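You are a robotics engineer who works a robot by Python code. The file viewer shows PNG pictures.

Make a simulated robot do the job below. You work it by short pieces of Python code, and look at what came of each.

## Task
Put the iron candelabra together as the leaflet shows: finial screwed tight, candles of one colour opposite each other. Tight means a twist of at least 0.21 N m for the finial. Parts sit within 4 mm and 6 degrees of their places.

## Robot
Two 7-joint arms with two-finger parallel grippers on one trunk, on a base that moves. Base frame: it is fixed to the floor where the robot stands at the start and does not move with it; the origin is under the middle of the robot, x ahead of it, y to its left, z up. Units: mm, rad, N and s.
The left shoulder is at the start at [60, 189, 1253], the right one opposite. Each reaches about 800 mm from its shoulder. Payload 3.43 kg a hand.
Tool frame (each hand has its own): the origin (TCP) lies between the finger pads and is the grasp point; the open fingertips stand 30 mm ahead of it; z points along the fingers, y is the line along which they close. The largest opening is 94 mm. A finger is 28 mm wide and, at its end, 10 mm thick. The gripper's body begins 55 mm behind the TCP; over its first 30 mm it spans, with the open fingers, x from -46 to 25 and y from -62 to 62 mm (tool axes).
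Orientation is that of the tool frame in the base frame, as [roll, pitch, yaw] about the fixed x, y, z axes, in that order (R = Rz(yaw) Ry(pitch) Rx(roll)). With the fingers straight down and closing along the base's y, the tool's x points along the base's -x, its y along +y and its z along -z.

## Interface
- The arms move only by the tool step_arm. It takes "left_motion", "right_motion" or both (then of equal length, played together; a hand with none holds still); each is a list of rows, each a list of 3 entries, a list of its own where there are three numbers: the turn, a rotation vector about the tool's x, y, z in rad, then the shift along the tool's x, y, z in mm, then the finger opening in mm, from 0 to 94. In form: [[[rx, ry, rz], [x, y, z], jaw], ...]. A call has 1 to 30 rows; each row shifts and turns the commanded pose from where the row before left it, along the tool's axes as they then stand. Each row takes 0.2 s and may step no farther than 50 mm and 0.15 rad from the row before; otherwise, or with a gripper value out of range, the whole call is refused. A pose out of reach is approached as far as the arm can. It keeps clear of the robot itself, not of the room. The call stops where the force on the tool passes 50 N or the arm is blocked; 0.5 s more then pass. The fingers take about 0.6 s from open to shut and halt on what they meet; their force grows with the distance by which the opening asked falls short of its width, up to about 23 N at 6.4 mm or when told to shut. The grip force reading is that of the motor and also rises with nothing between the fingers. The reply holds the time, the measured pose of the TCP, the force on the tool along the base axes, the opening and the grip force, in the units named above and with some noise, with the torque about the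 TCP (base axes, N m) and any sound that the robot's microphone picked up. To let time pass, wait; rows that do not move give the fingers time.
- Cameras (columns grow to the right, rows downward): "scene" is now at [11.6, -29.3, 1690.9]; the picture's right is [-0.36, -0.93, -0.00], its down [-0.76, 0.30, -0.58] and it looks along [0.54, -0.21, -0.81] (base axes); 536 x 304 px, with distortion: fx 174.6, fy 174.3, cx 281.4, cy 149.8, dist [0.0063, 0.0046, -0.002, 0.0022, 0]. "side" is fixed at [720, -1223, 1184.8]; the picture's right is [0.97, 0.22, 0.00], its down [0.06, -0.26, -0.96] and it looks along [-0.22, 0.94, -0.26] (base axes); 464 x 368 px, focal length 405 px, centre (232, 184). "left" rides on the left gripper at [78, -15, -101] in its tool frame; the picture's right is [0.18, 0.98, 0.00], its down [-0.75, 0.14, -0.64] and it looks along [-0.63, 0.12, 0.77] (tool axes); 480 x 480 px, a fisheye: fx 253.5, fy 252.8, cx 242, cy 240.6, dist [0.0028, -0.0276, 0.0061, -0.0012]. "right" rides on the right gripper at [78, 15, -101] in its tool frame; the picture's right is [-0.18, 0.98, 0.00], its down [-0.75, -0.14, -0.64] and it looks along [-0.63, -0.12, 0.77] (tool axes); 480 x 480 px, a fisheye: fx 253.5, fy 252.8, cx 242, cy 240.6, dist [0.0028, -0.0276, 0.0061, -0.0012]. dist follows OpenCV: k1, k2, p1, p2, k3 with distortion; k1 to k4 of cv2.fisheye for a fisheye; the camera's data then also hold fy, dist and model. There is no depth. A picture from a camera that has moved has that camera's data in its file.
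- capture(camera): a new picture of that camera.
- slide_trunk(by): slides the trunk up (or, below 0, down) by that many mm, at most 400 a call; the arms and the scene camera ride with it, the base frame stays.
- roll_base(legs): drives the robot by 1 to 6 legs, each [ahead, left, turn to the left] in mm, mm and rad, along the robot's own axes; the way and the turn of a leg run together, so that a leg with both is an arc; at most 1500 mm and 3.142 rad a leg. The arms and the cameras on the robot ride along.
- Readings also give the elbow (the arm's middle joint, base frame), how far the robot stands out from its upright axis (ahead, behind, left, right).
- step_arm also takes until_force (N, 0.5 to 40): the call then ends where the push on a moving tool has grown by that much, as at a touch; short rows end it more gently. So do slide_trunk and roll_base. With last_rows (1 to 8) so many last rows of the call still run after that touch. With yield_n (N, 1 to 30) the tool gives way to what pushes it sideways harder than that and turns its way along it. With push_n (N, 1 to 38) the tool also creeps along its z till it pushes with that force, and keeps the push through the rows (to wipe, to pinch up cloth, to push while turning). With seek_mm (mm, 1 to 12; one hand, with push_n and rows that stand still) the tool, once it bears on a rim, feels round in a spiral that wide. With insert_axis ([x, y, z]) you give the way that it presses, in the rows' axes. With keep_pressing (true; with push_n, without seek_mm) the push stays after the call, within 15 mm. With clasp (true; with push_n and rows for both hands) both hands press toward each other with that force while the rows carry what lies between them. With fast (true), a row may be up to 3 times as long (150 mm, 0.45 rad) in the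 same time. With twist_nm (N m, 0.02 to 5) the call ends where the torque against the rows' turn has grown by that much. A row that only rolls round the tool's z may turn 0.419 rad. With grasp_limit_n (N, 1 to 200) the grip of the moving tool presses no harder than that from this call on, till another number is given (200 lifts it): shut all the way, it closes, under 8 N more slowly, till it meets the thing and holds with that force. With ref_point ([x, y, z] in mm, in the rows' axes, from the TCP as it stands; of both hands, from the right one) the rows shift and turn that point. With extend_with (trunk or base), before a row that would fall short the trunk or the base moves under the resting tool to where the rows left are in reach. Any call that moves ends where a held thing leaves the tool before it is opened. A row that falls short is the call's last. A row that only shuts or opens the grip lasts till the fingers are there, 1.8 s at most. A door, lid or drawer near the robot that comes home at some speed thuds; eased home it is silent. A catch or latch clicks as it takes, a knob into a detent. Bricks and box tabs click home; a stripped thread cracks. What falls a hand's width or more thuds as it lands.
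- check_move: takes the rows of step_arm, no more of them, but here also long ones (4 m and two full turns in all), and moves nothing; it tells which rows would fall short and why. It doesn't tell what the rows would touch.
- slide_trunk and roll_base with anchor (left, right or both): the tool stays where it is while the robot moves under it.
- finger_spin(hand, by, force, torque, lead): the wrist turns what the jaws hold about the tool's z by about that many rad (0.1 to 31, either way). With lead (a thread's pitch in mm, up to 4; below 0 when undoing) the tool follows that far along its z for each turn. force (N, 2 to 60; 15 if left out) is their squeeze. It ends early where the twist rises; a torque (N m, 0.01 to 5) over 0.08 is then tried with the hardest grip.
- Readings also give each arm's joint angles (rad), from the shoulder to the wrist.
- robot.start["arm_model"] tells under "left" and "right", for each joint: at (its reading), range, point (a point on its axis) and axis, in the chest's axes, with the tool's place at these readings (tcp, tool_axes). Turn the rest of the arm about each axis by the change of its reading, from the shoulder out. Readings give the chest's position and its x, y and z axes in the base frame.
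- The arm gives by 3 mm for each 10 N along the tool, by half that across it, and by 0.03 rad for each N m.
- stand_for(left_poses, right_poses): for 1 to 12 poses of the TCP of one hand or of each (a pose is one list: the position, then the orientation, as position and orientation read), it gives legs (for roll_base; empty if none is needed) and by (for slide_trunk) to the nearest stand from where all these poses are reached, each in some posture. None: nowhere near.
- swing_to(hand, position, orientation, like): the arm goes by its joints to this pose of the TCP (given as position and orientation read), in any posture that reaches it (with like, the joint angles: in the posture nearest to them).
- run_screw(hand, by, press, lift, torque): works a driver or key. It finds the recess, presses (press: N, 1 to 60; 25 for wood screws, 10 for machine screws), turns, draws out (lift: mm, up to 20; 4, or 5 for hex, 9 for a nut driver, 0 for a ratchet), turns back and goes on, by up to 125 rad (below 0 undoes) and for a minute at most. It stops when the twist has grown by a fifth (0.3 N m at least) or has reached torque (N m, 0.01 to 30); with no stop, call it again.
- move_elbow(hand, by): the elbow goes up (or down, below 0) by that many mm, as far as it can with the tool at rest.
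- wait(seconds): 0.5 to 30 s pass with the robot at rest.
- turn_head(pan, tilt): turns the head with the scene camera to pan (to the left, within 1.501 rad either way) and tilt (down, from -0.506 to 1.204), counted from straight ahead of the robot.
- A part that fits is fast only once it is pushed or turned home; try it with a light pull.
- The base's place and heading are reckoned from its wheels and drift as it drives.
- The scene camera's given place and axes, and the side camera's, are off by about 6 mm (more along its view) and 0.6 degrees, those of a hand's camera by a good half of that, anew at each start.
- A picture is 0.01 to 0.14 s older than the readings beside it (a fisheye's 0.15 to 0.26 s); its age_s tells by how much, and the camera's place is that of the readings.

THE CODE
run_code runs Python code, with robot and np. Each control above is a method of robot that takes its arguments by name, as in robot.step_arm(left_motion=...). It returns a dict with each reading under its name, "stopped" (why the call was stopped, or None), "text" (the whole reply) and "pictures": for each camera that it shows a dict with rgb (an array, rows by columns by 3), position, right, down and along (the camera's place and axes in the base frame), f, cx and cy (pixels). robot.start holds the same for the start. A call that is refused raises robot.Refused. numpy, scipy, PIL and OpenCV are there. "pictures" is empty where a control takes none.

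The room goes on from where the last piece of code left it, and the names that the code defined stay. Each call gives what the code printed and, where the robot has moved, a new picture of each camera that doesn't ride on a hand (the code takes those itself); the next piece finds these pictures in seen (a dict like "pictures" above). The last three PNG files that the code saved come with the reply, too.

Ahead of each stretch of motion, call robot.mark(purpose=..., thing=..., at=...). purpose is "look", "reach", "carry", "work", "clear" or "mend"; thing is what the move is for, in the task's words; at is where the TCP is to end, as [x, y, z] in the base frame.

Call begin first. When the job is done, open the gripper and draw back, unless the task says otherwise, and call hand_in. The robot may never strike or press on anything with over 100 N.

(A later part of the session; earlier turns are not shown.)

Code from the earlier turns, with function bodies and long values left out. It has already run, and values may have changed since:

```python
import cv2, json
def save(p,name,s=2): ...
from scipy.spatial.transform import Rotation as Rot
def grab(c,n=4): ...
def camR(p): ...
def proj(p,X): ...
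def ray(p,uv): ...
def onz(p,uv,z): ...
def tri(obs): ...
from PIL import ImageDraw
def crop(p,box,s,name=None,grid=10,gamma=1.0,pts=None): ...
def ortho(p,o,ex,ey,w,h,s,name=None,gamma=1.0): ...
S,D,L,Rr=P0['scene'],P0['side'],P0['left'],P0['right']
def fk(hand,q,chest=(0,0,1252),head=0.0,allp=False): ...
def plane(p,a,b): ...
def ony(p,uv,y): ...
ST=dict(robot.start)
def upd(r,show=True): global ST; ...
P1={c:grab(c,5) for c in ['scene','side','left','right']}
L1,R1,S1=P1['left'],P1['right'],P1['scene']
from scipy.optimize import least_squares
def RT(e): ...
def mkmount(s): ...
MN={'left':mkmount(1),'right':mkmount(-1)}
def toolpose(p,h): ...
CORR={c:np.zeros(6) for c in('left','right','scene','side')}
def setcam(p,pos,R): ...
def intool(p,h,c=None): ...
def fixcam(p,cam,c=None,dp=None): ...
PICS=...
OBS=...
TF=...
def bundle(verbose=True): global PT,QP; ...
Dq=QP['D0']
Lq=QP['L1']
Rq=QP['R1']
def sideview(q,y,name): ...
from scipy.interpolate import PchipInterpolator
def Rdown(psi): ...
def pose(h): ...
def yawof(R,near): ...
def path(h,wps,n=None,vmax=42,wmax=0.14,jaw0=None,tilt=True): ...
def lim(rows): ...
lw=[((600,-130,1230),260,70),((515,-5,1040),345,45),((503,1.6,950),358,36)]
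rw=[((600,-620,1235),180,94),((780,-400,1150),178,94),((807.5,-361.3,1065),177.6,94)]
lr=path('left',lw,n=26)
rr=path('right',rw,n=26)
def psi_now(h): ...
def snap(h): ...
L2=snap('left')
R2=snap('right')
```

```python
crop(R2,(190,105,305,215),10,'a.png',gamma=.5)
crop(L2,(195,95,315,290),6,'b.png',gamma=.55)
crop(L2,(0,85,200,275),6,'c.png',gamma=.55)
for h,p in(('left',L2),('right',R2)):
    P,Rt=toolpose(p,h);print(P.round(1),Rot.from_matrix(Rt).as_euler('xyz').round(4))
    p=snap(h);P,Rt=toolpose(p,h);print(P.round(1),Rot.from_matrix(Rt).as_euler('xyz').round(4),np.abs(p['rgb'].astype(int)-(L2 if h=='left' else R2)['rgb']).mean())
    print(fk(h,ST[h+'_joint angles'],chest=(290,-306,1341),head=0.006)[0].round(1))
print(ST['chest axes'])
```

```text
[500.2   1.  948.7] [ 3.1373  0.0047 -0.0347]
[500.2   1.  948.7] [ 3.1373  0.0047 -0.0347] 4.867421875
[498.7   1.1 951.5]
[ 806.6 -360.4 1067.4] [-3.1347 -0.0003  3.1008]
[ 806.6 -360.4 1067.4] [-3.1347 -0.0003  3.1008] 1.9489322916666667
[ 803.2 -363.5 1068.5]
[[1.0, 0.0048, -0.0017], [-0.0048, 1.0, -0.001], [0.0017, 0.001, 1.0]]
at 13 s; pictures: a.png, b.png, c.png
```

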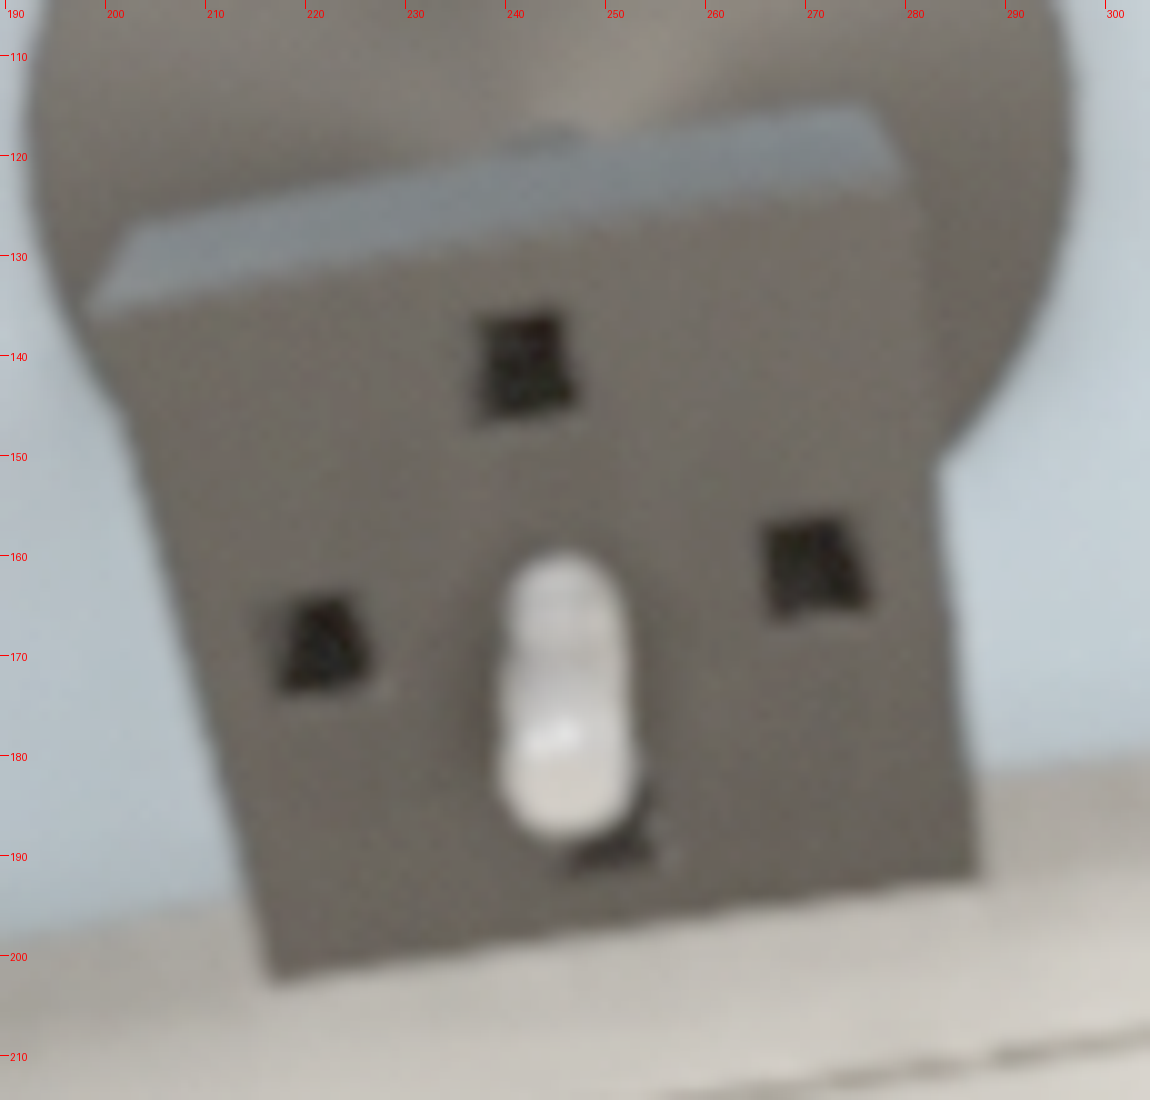

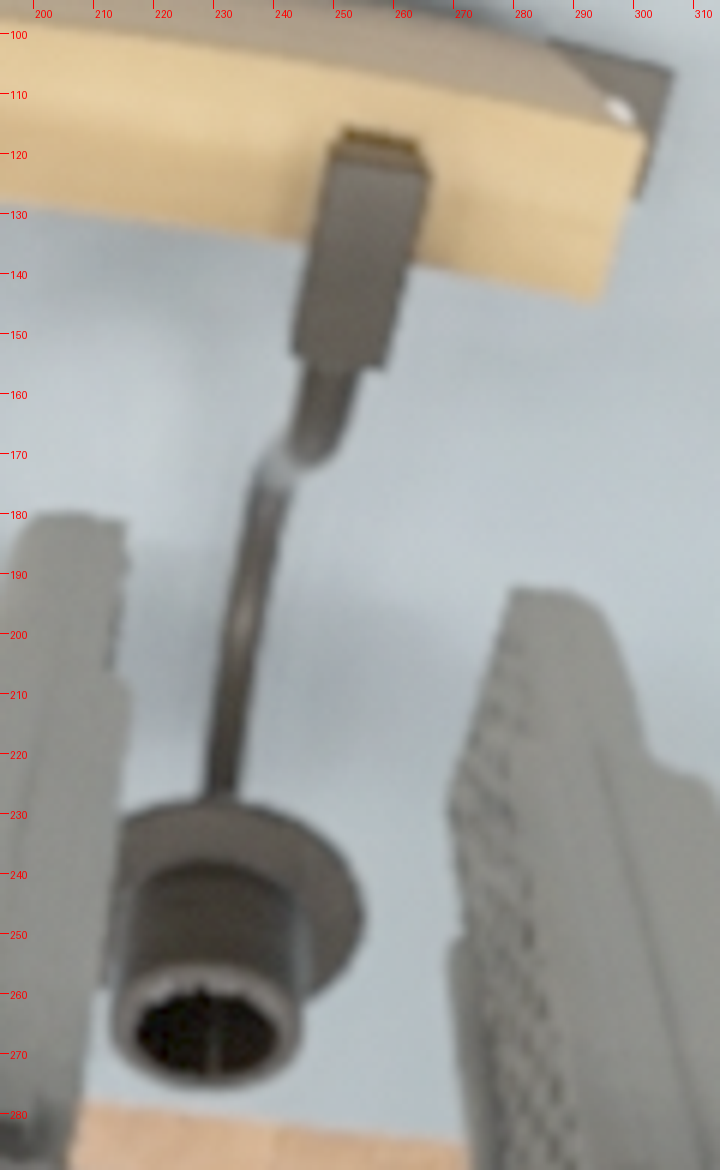

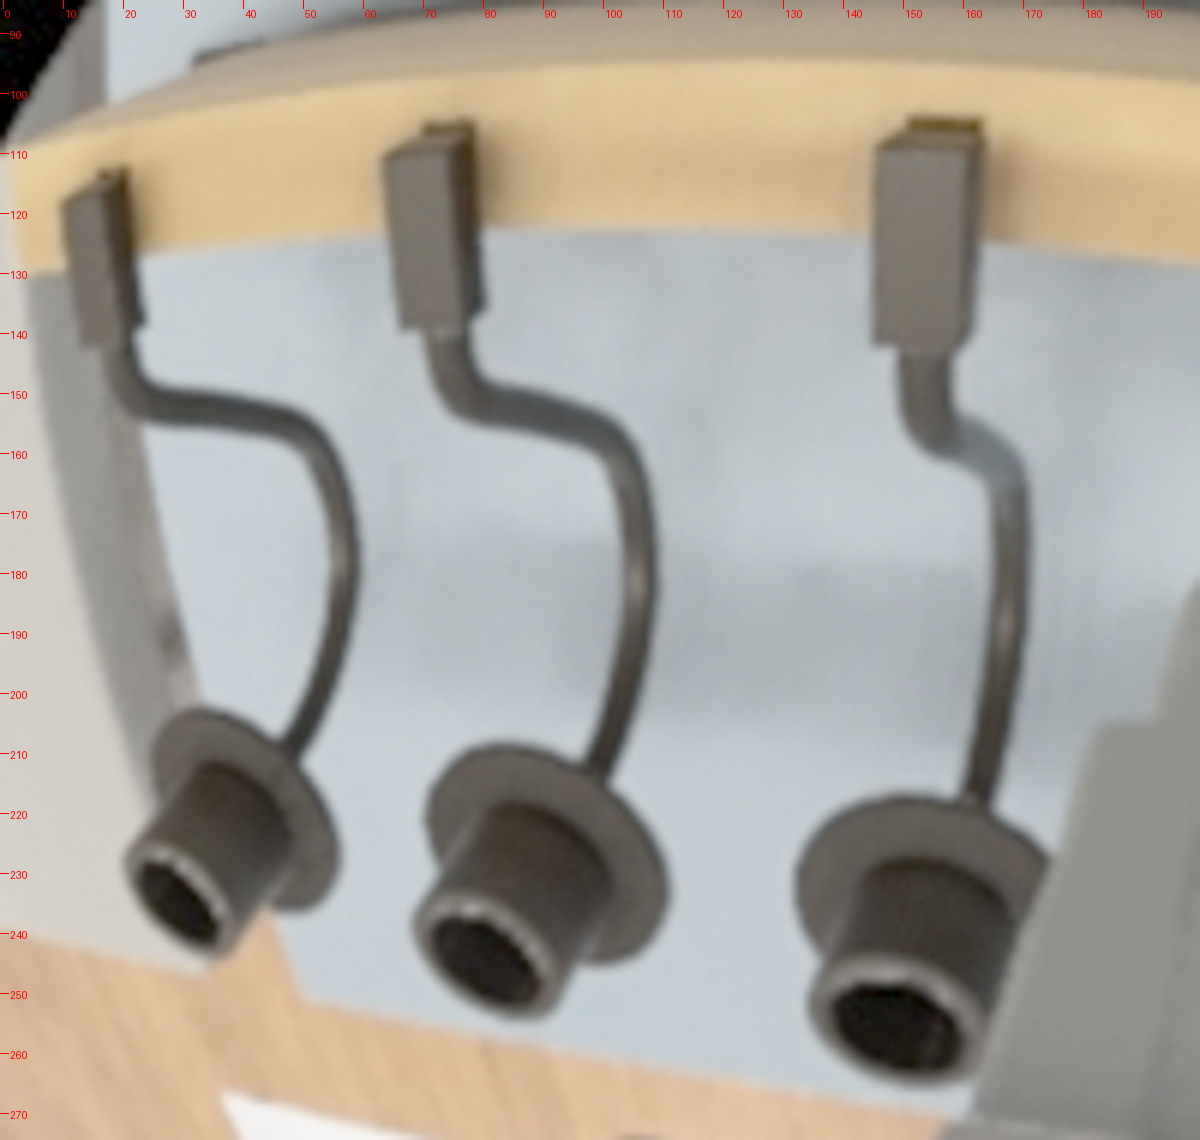

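```python
import inspect
PICS['L2']=('left',L2,1);PICS['R2']=('right',R2,1)
for n,uv in dict(tab1=(257.6,121.8),tab2=(153.4,109.3),tab3=(68.8,110),tab4=(12.8,117),cup1=(228.8,265.8),cup2=(150,254.5),cup3=(80.3,244),cup4=(29.5,234.3),screwA=(297.7,113.2)).items(): OBS[n]['L2']=uv
for n,uv in dict(slotN=(242,141.3),slotR=(221.5,168.8),hubNR=(198.3,136.7),hubNL=(280.3,123.2),hubFR=(216.6,203),hubFL=(287.7,192.3),stud=(246.2,182.5),disc=(76.2,138.6),screwC1=(104.2,8)).items(): OBS[n]['R2']=uv
OBS['slotL']={'R2':(271,161),'L1':(206,197)}
def bundle(verbose=True):
    cams=['left','right','scene','side'];names=list(OBS);hp=[k for k,v in PICS.items() if v[0] in MN];tf=list(TF)
    X0=[tri([(fixcam(PICS[k][1],PICS[k][0]),uv) for k,uv in OBS[n].items()])[0] for n in names]
    x0=np.r_[np.concatenate([CORR[c] for c in cams]),np.zeros(3),np.zeros(6*len(hp)),np.ravel([TF[k][0] for k in tf]),np.ravel(X0)]
    def unpack(x):
        C={c:x[6*i:6*i+6] for i,c in enumerate(cams)};b=x[24:27];i=27
        dp={k:x[i+6*j:i+6*j+6] for j,k in enumerate(hp)};i+=6*len(hp)
        T=x[i:i+3*len(tf)].reshape(-1,3);i+=3*len(tf)
        Q={}
        for k,(c,p,ep) in PICS.items():
            q=fixcam(p,c,C[c],dp.get(k))
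            if ep==0:
                Rz=Rot.from_euler('z',b[2]).as_matrix();q=setcam(q,Rz@q['position']+[b[0],b[1],0],camR(q)@Rz.T)
            Q[k]=q
        return C,b,dp,T,Q,x[i:].reshape(-1,3)
    def res(x,det=False):
        C,b,dp,T,Q,X=unpack(x);r=[];dd=[]
        for k,q in Q.items():
            idx=[i for i,n in enumerate(names) if k in OBS[n]]
            if not idx: continue
            e=proj(q,X[idx])-np.array([OBS[names[i]][k] for i in idx]);r.append(e.ravel()/0.45)
            dd+=[(names[i],k,ee.round(1)) for i,ee in zip(idx,e) if np.abs(ee).max()>0.8]
        for k,t in zip(tf,T):
            for (h,s),uv in TF[k][1].items():
                e=proj(intool(P1[h],h,C[h]),t*[1,s,1])[0]-uv;r.append(e/0.6)
                if np.abs(e).max()>0.8: dd.append((k,h,s,e.round(1)))
        r.append((T[0]-[14,47.1,30])/[1,.3,.7]);r.append((T[1]-[-14,47.1,30])/[1,.3,.7]);r.append([(T[0,0]+T[1,0])/.5,(T[0,2]-T[1,2])/.3])
        for c in cams: r.append(C[c]/np.repeat([2.2,.004] if c in MN else [5,.008],3))
        r.append(b/[5,5,.008])
        for k in hp: r.append(dp[k]/np.repeat([1.3,.002],3))
        return dd if det else np.concatenate(r)
    s=least_squares(res,x0,loss='soft_l1',f_scale=2,x_scale='jac',max_nfev=30)
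    C,b,dp,T,Q,X=unpack(s.x)
    for c in cams: CORR[c]=C[c].copy()
    global PT,QP
    PT=dict(zip(names,X));QP=Q
    if verbose:
        for c in cams: print(c,C[c][:3].round(1),np.degrees(C[c][3:]).round(2))
        print('drift',b.round(4),'T',T.round(1));print(res(s.x,True));print({k:v[:3].round(1) for k,v in dp.items()})
        for n in names: print(n,PT[n].round(1))
bundle()
for k,ns in(('R2',['stud','hubNL','hubNR','hubFL','hubFR','slotN','slotL','slotR']),('L2',['tab1','cup1','tab2','cup2'])):
    P,Rt=QP[k]['tool'];print(k,P.round(1),{n:(Rt.T@(PT[n]-P)).round(1) for n in ns})
q=QP['R2'];print('slot',[onz(q,uv,PT['slotN'][2]).round(1) for uv in[(236.3,136.2),(246,134.8),(247.8,145.6),(237.5,147.2)]],'hub bottom',ony(q,(202.5,127),PT['hubNR'][1]))
q=QP['L2'];print('tab',[onz(q,uv,PT['tab1'][2]).round(1) for uv in[(248.8,120),(266.5,123.3),(258.7,156),(242.6,153.3)]])
```

```text
left [ 1.  -1.1  2.6] [-0.12 -0.11  0.09]
right [-1.1 -3.   1.9] [-0.2   0.22 -0.05]
scene [ 1.2  2.3 -5.7] [0.26 0.11 0.28]
side [ 3.5  1.  -2.2] [ 0.32 -0.2   0.19]
drift [-6.0132 -0.0156  0.0043] T [[ 13.5  47.4  29.7]
 [-13.3  47.5  29.7]
 [ 24.7  21.2 -63.6]
 [ 24.4  38.9 -63.4]]
[('hubNR', 'L1', array([-1.1, -0.3])), ('fa', 'left', -1, array([0.8, 0.3]))]
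{'L0': array([-1. ,  0.1, -0.4]), 'R0': array([ 0.5, -0.3,  0.2]), 'L1': array([-1.2,  0.1,  1.5]), 'R1': array([ 0.2,  0.4, -0.6]), 'L2': array([2.1, 0.8, 0.6]), 'R2': array([-0.6, -1.5, -0.6])}
disc [ 745.6 -629.6  808.7]
screwA [543.1 -44.3 804.6]
screwC1 [ 557.2 -509.3  804.2]
screwC2 [ 548.3 -762.   803. ]
cup1 [425.5   3.  895.8]
cup2 [428.1  72.2 895.6]
cup3 [430.5 142.2 896.5]
cup4 [433.1 211.1 896.4]
tab1 [545.4  -0.9 882.5]
tab2 [547.6  68.  883. ]
tab3 [549.9 137.4 882.8]
tab4 [552.4 207.8 881.9]
stud [ 805.8 -361.1 1009.6]
slotN [ 785.5 -359.5  979.1]
slotR [ 804.4 -380.5  978.9]
hubFR [ 835.  -393.2  977.7]
hubFL [ 837.7 -331.8  977.8]
hubNL [ 777.3 -328.9  978.4]
hubNR [ 774.  -390.4  978.2]
leafTL [ 469.1 -229.2 1064.3]
leafTR [ 457.4 -648.8 1063.1]
leafbase [ 498.6 -649.3  801. ]
c1 [ 555.6 -546.7  954.5]
c2 [ 553.7 -607.   955.3]
c3 [ 551.5 -665.9  953.8]
c4 [ 549.9 -725.5  953.3]
finial [ 553.1 -430.9  849.3]
slotL [ 805.8 -341.1  979.9]
R2 [ 806.  -361.9 1066.8] {'stud': array([ 0.1,  1.2, 57.1]), 'hubNL': array([29.9, 32.4, 88.1]), 'hubNR': array([ 30.6, -29.2,  88.8]), 'hubFL': array([-30.6,  32. ,  88.7]), 'hubFR': array([-30.4, -29.5,  89.2]), 'slotN': array([20.4,  2.1, 87.7]), 'slotL': array([ 0.9, 21.4, 86.7]), 'slotR': array([  0.6, -18.1,  88. ])}
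L2 [502.3   1.8 949.3] {'tab1': array([43.6,  1. , 66.6]), 'cup1': array([-76.5,   1.4,  54. ]), 'tab2': array([ 43.2, -67.9,  65.9]), 'cup2': array([-76.3, -67.9,  53.9])}
slot [array([ 780.5, -362.7,  979.1]), array([ 781.1, -355.4,  979.1]), array([ 789.9, -356. ,  979.1]), array([ 789.4, -363.9,  979.1])] hub bottom [ 772.17044904 -390.44094461  954.25870067]
tab [array([545.6,   5. , 882.5]), array([545.2,  -6.6, 882.5]), array([521.2,  -5.8, 882.5]), array([521.5,   5.4, 882.5])]
at 13 s; pictures: none, as the robot has not moved
```

```python
def line(d,n,jaw,rot=(0,0,0),jaw0=None):
    w=np.ones(n)
    if n>=5: w[0]=w[-1]=.4;w[-2]=.75
    elif n>=3: w[-1]=.5
    w/=w.sum();u=np.cumsum(w)
    return [[(np.array(rot,float)*a).tolist(),(np.array(d,float)*a).tolist(),float(jaw if jaw0 is None else jaw0+(jaw-jaw0)*uu)] for a,uu in zip(w,u)]
def hold(jaw,n=1): return [[[0,0,0],[0,0,0],jaw]]*n
r=upd(robot.step_arm(right_motion=line((0.5,1.0,92),6,78,jaw0=94)+hold(0)))
save(snap('right'),'a.png')
```

```text
t 15.4 stopped: None
left [502.3, 4.3, 948.8] [3.139, 0.004, -0.037] F [0.6, 0.3, 0.1] T [-0.01, 0.0, -0.04] w 35.6 0.2 q [0.656, 0.634, 1.011, 1.845, -0.002, -0.346, 2.447] el [547.4, 39.4, 1425.9]
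right [803.9, -359.6, 973.3] [-3.139, -0.001, 3.097] F [1.3, 2.5, -0.3] T [0.26, 0.07, 0.0] w 66.5 22.7 q [-0.278, 1.164, 0.209, 1.258, -0.005, 0.506, 0.333] el [648.0, -404.7, 1395.6]
chest [293.4, -300.9, 1339.9] [289.6, -306.1, 0.008] {"right joints allow a turn about the tool's z of": [2.618, -3.316]}
at 15 s; pictures: scene, side, a.png
```

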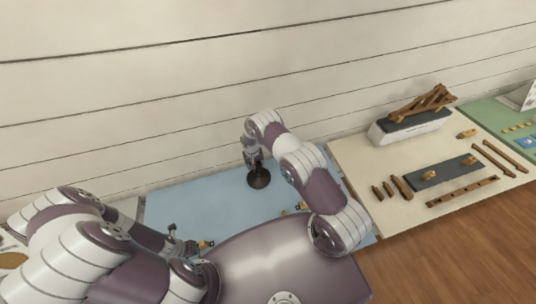

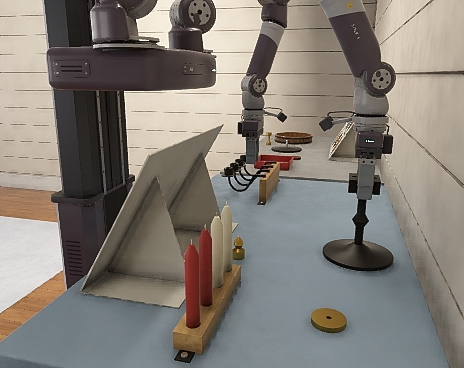

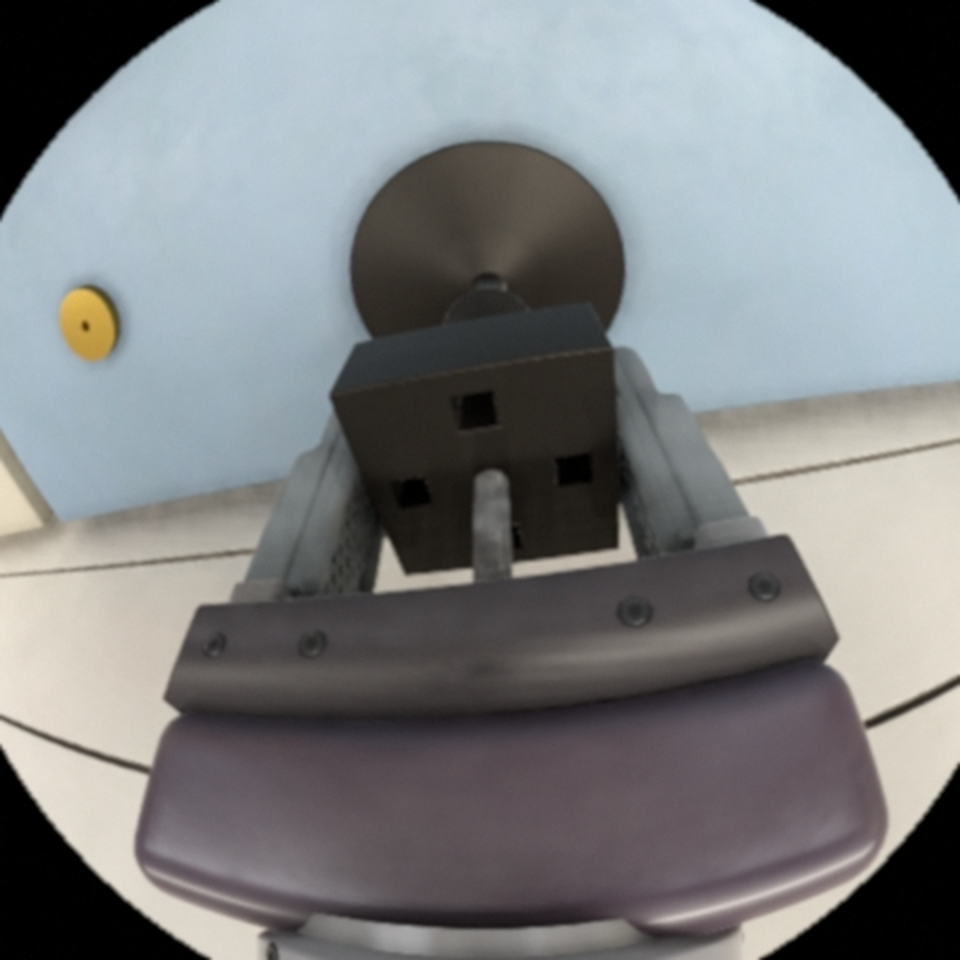

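```python
R3=grab('right',6)
q=intool(R3,'right')
pts=[[sx*30.4,sy*30.7+0.5,-4] for sx in(1,-1) for sy in(1,-1)]+[[13.4,s*33.25,29.7] for s in(1,-1)]+[[13.4,s*33.25,z] for s in(1,-1) for z in(0,-20,-40)]
crop(R3,(120,140,390,310),5,'a.png',gamma=.55,pts=proj(q,pts))
print(toolpose(R3,'right')[0])
Dn=grab('side',4);crop(Dn,(315,110,410,280),6,'b.png',gamma=.7)
```

```text
[ 806.47770104 -359.48540477  974.35830136]
at 15 s; pictures: a.png, b.png
```

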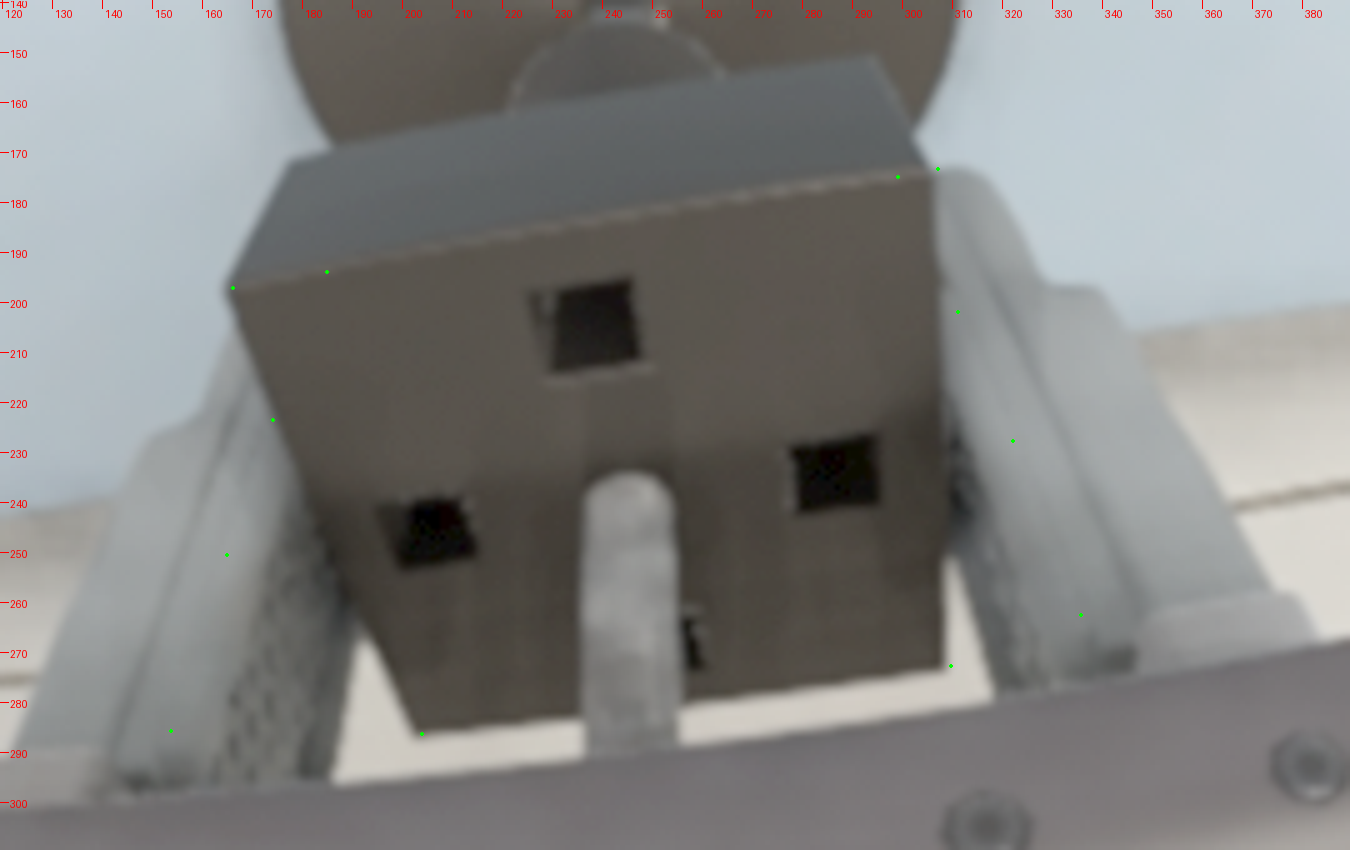

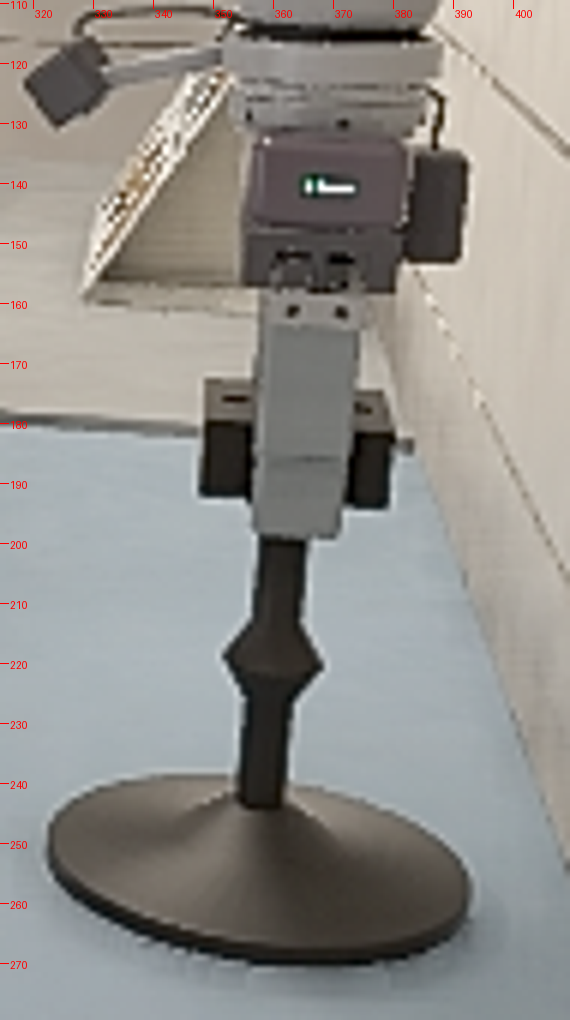

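```python
robot.mark(purpose='carry',thing='candelabra stand',at=[700,-280,974])
r=upd(robot.step_arm(right_motion=line((0,0,-20),4,0)))
Dn=grab('side',3);crop(Dn,(315,110,410,280),6,'b.png',gamma=.7)
```

```text
t 16.9 stopped: None
left [501.9, 3.7, 949.7] [3.141, 0.004, -0.037] F [0.4, 0.1, 0.0] T [0.02, -0.02, -0.01] w 35.6 0.1 q [0.658, 0.634, 1.012, 1.845, -0.003, -0.346, 2.445] el [546.1, 38.6, 1423.5]
right [805.6, -361.9, 989.9] [-3.141, -0.003, 3.097] F [-0.4, -2.9, -11.3] T [0.11, 0.07, 0.02] w 62.0 23.0 q [-0.274, 1.115, 0.213, 1.292, 0.0, 0.522, 0.323] el [643.8, -402.8, 1416.2]
chest [293.3, -302.5, 1339.8] [289.5, -306.2, 0.008] {"right joints allow a turn about the tool's z of": [2.618, -3.316]}
at 17 s; pictures: scene, side, b.png
```

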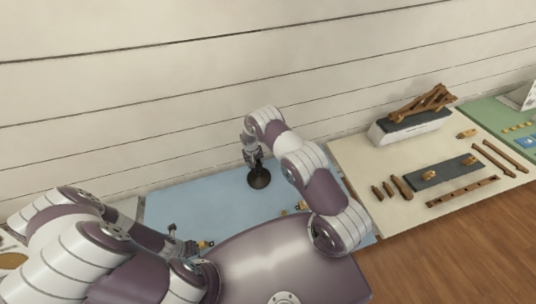

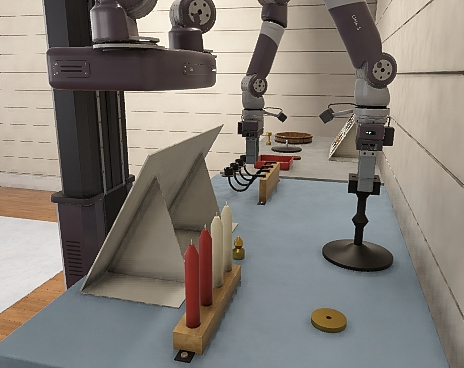

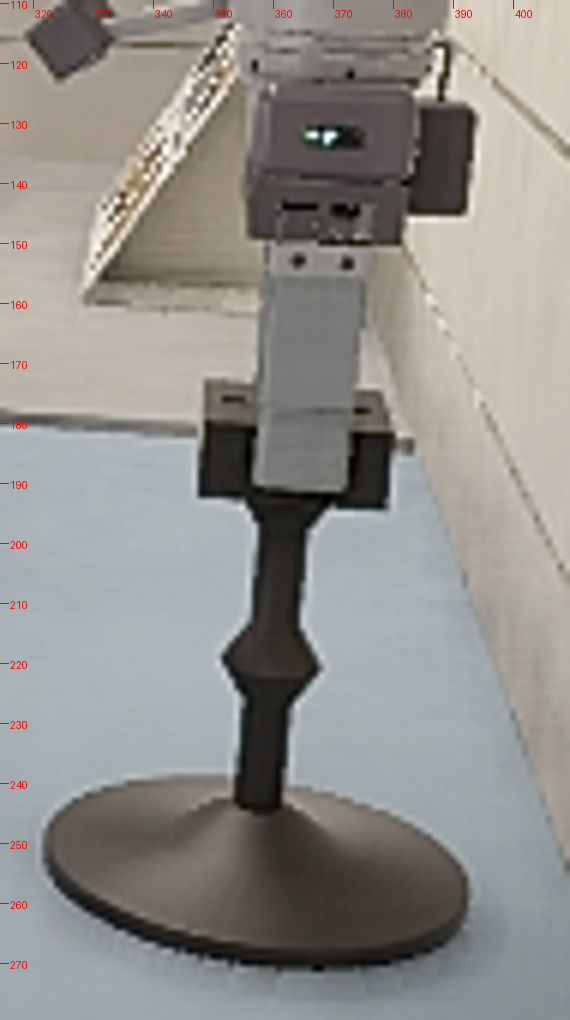

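```python
Dn=grab('side',8);R4=grab('right',6)
def shift(a,b,box):
    x0,y0,x1,y1=box
    A=cv2.cvtColor(a['rgb'],cv2.COLOR_RGB2GRAY).astype(np.float32)[y0:y1,x0:x1];B=cv2.cvtColor(b['rgb'],cv2.COLOR_RGB2GRAY).astype(np.float32)[y0:y1,x0:x1]
    M=np.eye(2,3,dtype=np.float32);cc,M=cv2.findTransformECC(A,B,M,cv2.MOTION_TRANSLATION,(3,100,1e-6),None,1);return M[:,2].round(2)
print('base',shift(D,Dn,(315,232,398,276)),'knop',shift(D,Dn,(345,203,375,235)),'disc',shift(D,Dn,(300,300,355,340)))
q=intool(R4,'right')
pts=[[sx*30.4,sy*30.7,12] for sx in(1,-1) for sy in(1,-1)]+[[13.4,s*31,z] for s in(1,-1) for z in(30,20,10,0,-20,-40)]
crop(R4,(120,130,390,310),5,'a.png',gamma=.55,pts=proj(q,pts))
q=intool(R1,'right')
pts=[[x,s*47.1,z] for s in(1,-1) for z in(30,20,10,0,-10,-20,-30) for x in(13.4,-13.4)]
crop(R1,(100,160,400,310),5,'c.png',gamma=.7,pts=proj(q,pts))
```

```text
base [-0.34  0.41] knop [-0.31  0.33] disc [-0.04 -0.06]
at 17 s; pictures: a.png, c.png
```

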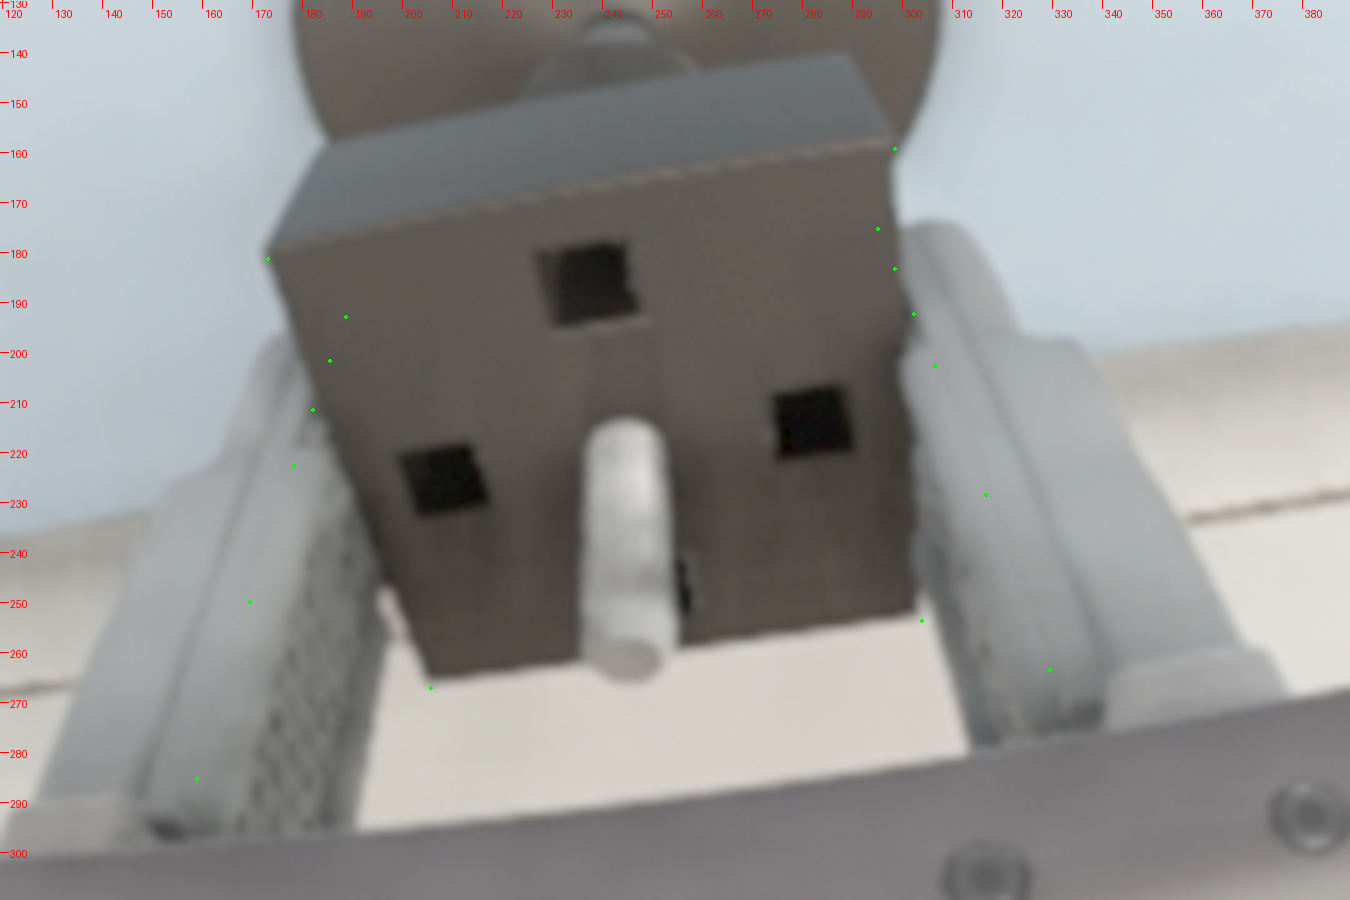

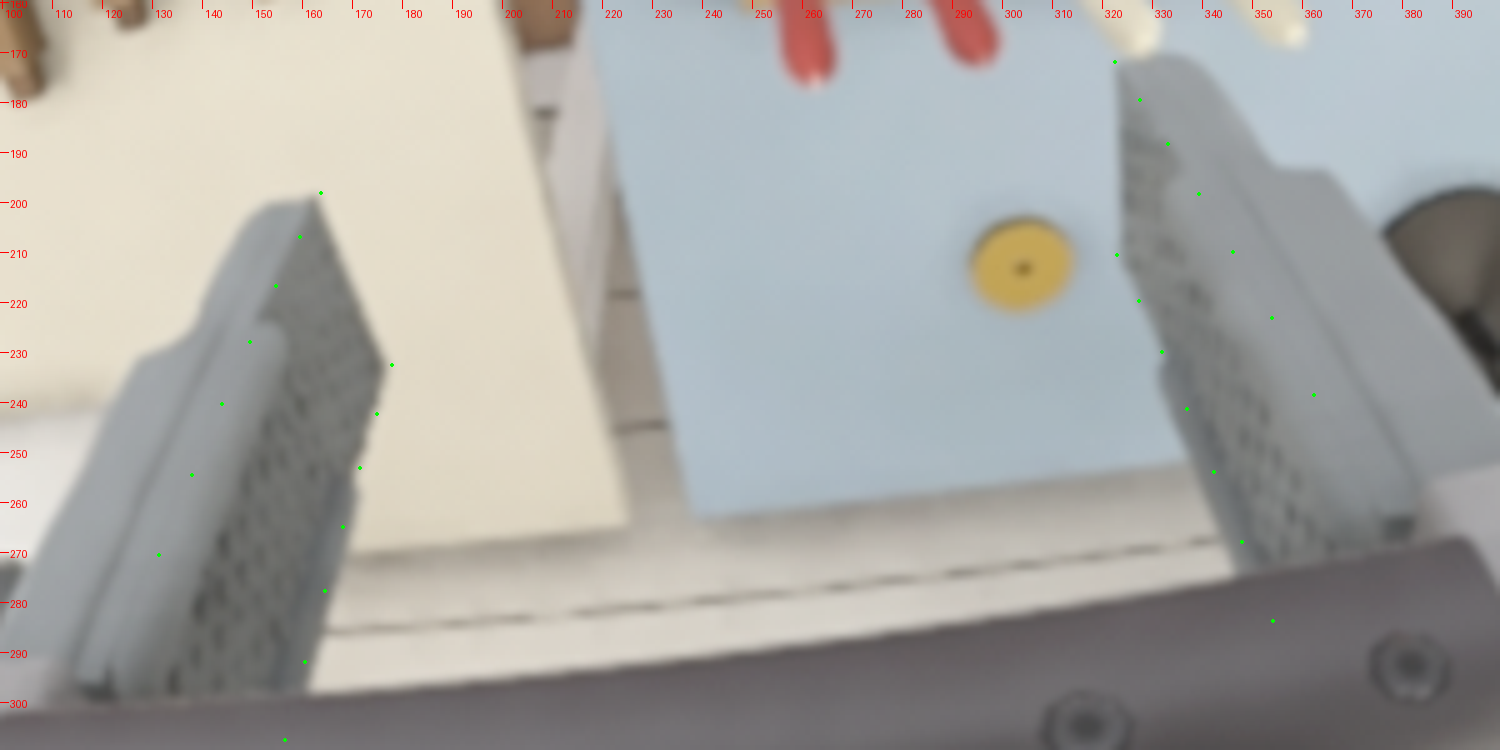

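```python
r=upd(robot.step_arm(right_motion=[[[0,0,0],[0,0,-2],0]]*4))
Dn2=grab('side',5);R5=grab('right',4)
print('base',shift(D,Dn2,(315,232,398,276)),'hub in hand',shift(R4,R5,(215,165,260,205)))
crop(Dn2,(315,110,410,280),6,'b.png',gamma=.7)
```

```text
t 18.0 stopped: None
left [502.4, 4.0, 949.6] [3.141, 0.004, -0.037] F [0.2, 0.0, -0.2] T [0.03, 0.0, 0.01] w 35.6 0.0 q [0.661, 0.632, 1.012, 1.847, -0.003, -0.349, 2.443] el [546.1, 38.6, 1423.5]
right [805.8, -359.9, 995.1] [3.139, -0.002, 3.102] F [0.0, -1.4, -19.5] T [0.11, -0.03, 0.0] w 62.0 23.4 q [-0.276, 1.1, 0.213, 1.302, 0.005, 0.527, 0.316] el [643.4, -411.6, 1421.0]
chest [295.8, -301.3, 1340.2] [289.6, -306.1, 0.008] {"right joints allow a turn about the tool's z of": [2.618, -3.316]}
base [-0.2   0.21] hub in hand [ 0.12 -2.15]
at 18 s; pictures: scene, side, b.png
```

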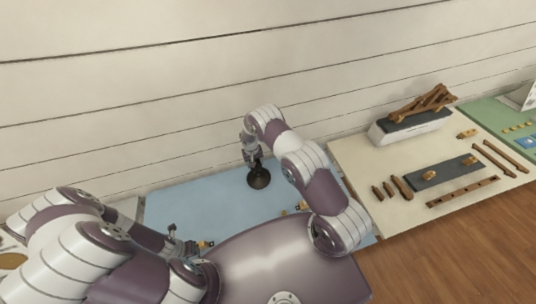

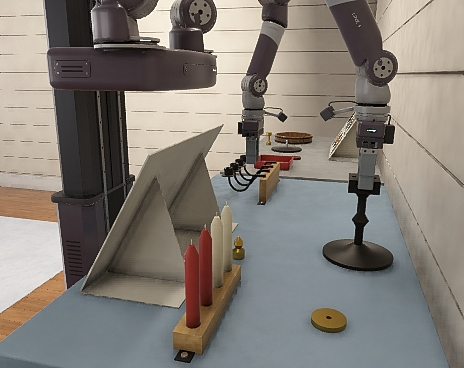

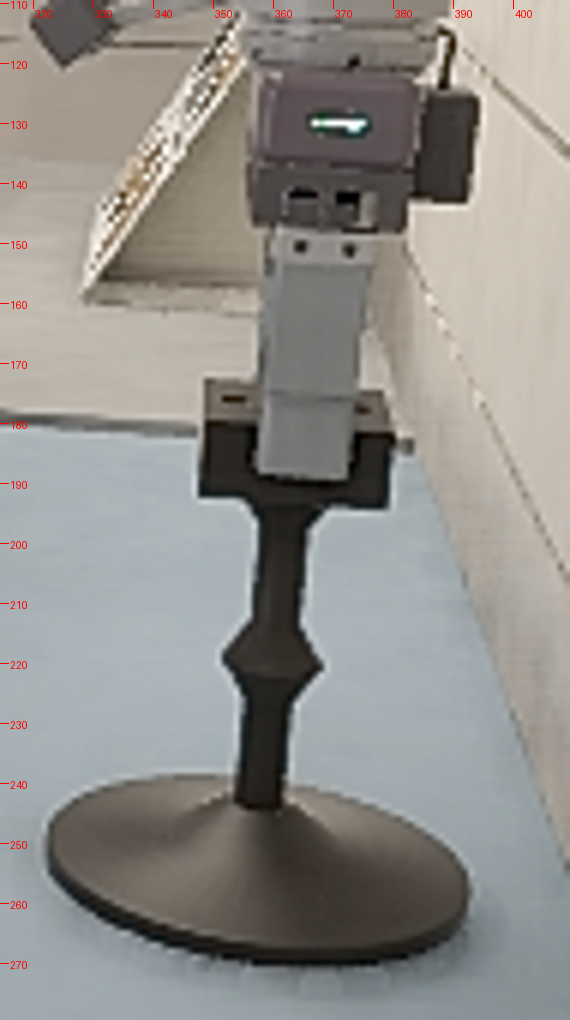

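```python
def tl(h,d): return pose(h)[1].T@np.array(d,float)
r=upd(robot.step_arm(right_motion=line(tl('right',(-12,9,0)),4,0),until_force=10))
Dn3=grab('side',5);R6=grab('right',4)
print('base',shift(Dn2,Dn3,(315,232,398,276)),'knop',shift(Dn2,Dn3,(340,203,378,235)),'hub in hand',shift(R5,R6,(215,165,260,205)),'foot in hand',shift(R5,R6,(200,55,290,90)))
crop(Dn3,(305,110,410,280),6,'b.png',gamma=.7)
```

```text
t 19.2 stopped: None
left [502.0, 4.0, 948.5] [3.141, 0.004, -0.037] F [-0.1, -0.5, -0.2] T [0.02, -0.03, 0.01] w 35.6 0.1 q [0.661, 0.634, 1.012, 1.845, -0.003, -0.349, 2.443] el [548.1, 40.1, 1420.7]
right [798.0, -351.7, 999.8] [-3.126, 0.013, 3.106] F [6.4, -3.9, -11.4] T [-0.62, -0.31, 0.2] w 62.3 22.9 q [-0.311, 1.066, 0.229, 1.342, -0.044, 0.494, 0.389] el [636.2, -398.0, 1425.9]
chest [296.0, -301.6, 1340.4] [289.6, -306.2, 0.008] {"right joints allow a turn about the tool's z of": [2.618, -3.316]}
base [-0.36 -0.82] knop [-1.74 -2.15] hub in hand [ 0.24 -3.4 ] foot in hand [-2.2  3.2]
at 19 s; pictures: scene, side, b.png
```

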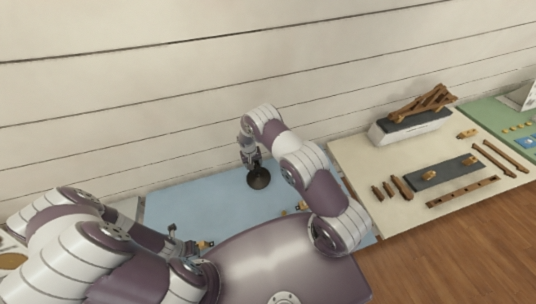

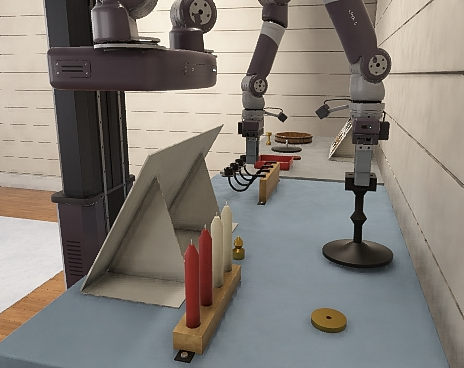

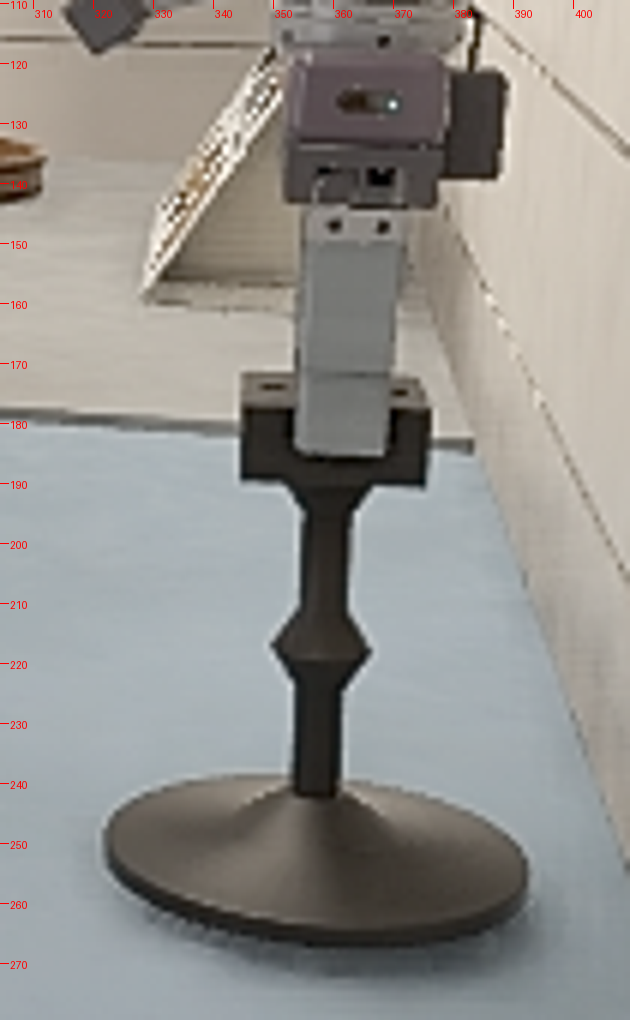

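```python
robot.mark(purpose='mend',thing='candelabra stand',at=[805.5,-360.5,990])
r=upd(robot.step_arm(right_motion=line(tl('right',(11.5,-8.6,-5)),5,0)))
Dn4=grab('side',5)
print('base',shift(D,Dn4,(315,232,398,276)),'knop',shift(D,Dn4,(340,203,378,235)))
im=ortho(QP['D0'],(755,-361,1020),(1,0,0),(0,0,-1),100,230,5,gamma=.6);d=ImageDraw.Draw(im)
for x in range(760,855,10): d.line([(x-755)*5,0,(x-755)*5,8],fill='red');d.text(((x-755)*5,10),str(x),fill='red')
for z in range(800,1020,10): d.line([0,(1020-z)*5,8,(1020-z)*5],fill='red');d.text((10,(1020-z)*5),str(z),fill='red')
im.save('a.png')
```

```text
t 20.5 stopped: None
left [501.3, 4.9, 949.4] [3.139, 0.002, -0.037] F [-0.1, -0.4, -0.6] T [0.0, -0.02, 0.02] w 35.6 0.0 q [0.658, 0.634, 1.012, 1.843, -0.003, -0.346, 2.445] el [548.1, 40.1, 1420.7]
right [804.3, -359.0, 997.8] [3.141, 0.0, 3.106] F [-1.7, 0.3, -2.7] T [0.2, -0.06, 0.34] w 61.8 22.8 q [-0.278, 1.101, 0.213, 1.297, 0.003, 0.531, 0.314] el [644.2, -407.4, 1417.6]
chest [291.9, -301.6, 1339.2] [289.4, -306.1, 0.008] {"right joints allow a turn about the tool's z of": [2.618, -3.316]}
base [-0.32 -0.07] knop [-0.37 -0.18]
at 21 s; pictures: scene, side, a.png
```

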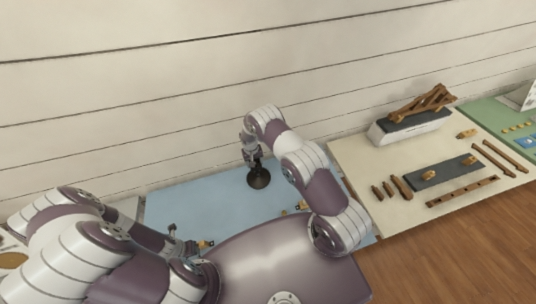

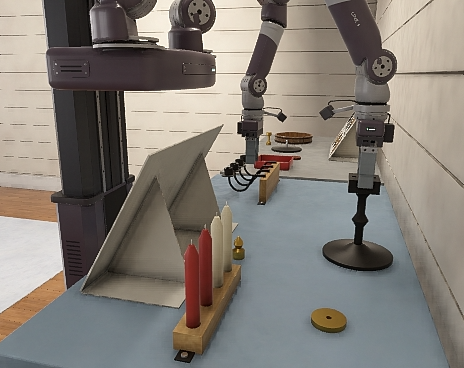

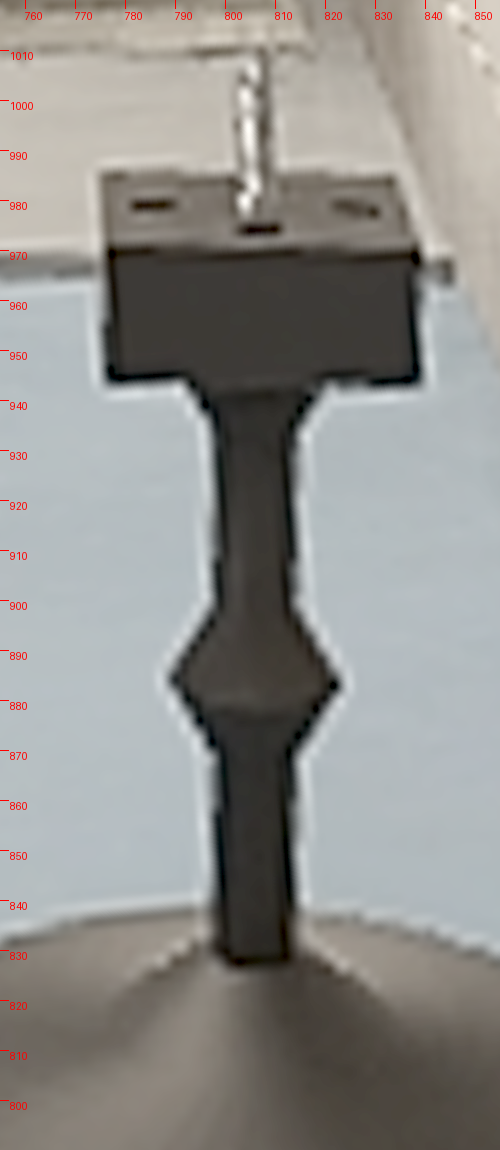

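```python
def Rpa(psi,al): return Rot.from_euler('z',psi,degrees=True).as_matrix()@Rot.from_euler('y',-al,degrees=True).as_matrix()@np.diag([1,-1,-1.])
def path2(h,wps,ps0,al0,n=None,vmax=42,wmax=0.135,jaw0=None):
    """wps: (pos, psi, alpha, jaw)"""
    p0,R0=pose(h);j0=min(94,ST[h+'_width']) if jaw0 is None else jaw0
    W=np.array([np.r_[p0,ps0,al0,j0]]+[np.r_[w[0],w[1],w[2],w[3]] for w in wps],float)
    def cost(Y): return np.maximum(np.linalg.norm(np.diff(Y[:,:3],axis=0),axis=1)/vmax,np.radians(np.linalg.norm(np.diff(Y[:,3:5],axis=0),axis=1))/wmax)
    s=np.r_[0,np.cumsum(cost(W)+1e-3)];f=PchipInterpolator(s,W)
    ss=np.linspace(0,s[-1],600);c=np.r_[0,np.cumsum(cost(f(ss))+1e-7)]
    if n is None: n=int(np.ceil(c[-1]))+2
    w=np.ones(n)
    if n>=5: w[0]=w[-1]=.35;w[1]=w[-2]=.75
    u=np.cumsum(w)/w.sum();Y=f(np.interp(u*c[-1],c,ss))
    E=Rot.from_matrix(R0@Rpa(ps0,al0).T).as_rotvec();rows=[];p,R=p0,R0
    for y,uu in zip(Y,u):
        Rn=Rot.from_rotvec(E*(1-uu)).as_matrix()@Rpa(y[3],y[4])
        rows.append([Rot.from_matrix(R.T@Rn).as_rotvec().tolist(),(R.T@(y[:3]-p)).tolist(),float(np.clip(y[5],0,94))]);p,R=y[:3],Rn
    return rows
stand=np.array([805.0,-361.0,923.])
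be=-76;dv=Rpa(360+be,88)[:,2]
pre=stand-dv*95
lw=[((560,-30,1000),345,12,45),((720,-190,965),298,68,55),(pre,360+be,88,55)]
lr=path2('left',lw,358,0,n=20)
rw=[((804,-361,1055),178,90),((785,-470,1075),178,90),((748,-625,990),178,80)]
rr=path('right',rw,n=18,jaw0=90)
rr=hold(75)+hold(90)+rr
print(pre,lim(lr),lim(rr))
print(robot.check_move(left_motion=lr,right_motion=rr)['text'])
print(robot.check_move(left_motion=lr+line((0,0,80),3,55))['text'])
```

```text
[ 782.03142028 -268.87805841  926.31545219] (20, np.float64(0.111), np.float64(31.4)) (20, np.float64(0.0), np.float64(22.1))
left hand would fall short: row 17, 18, 19, 20 (row 17: joint 7 at its end (1 is at the shoulder); short by 16.0 mm and 0.07 rad; another posture of the arm reaches the last pose; with extend_with the robot looks for a place from which the rows are in reach)
left hand would fall short: row 17, 18, 19, 20, 21, 22, 23 (row 17: joint 7 at its end (1 is at the shoulder); short by 16.0 mm and 0.07 rad; another posture of the arm reaches the last pose; with extend_with the robot looks for a place from which the rows are in reach)
at 21 s; pictures: scene, side
```

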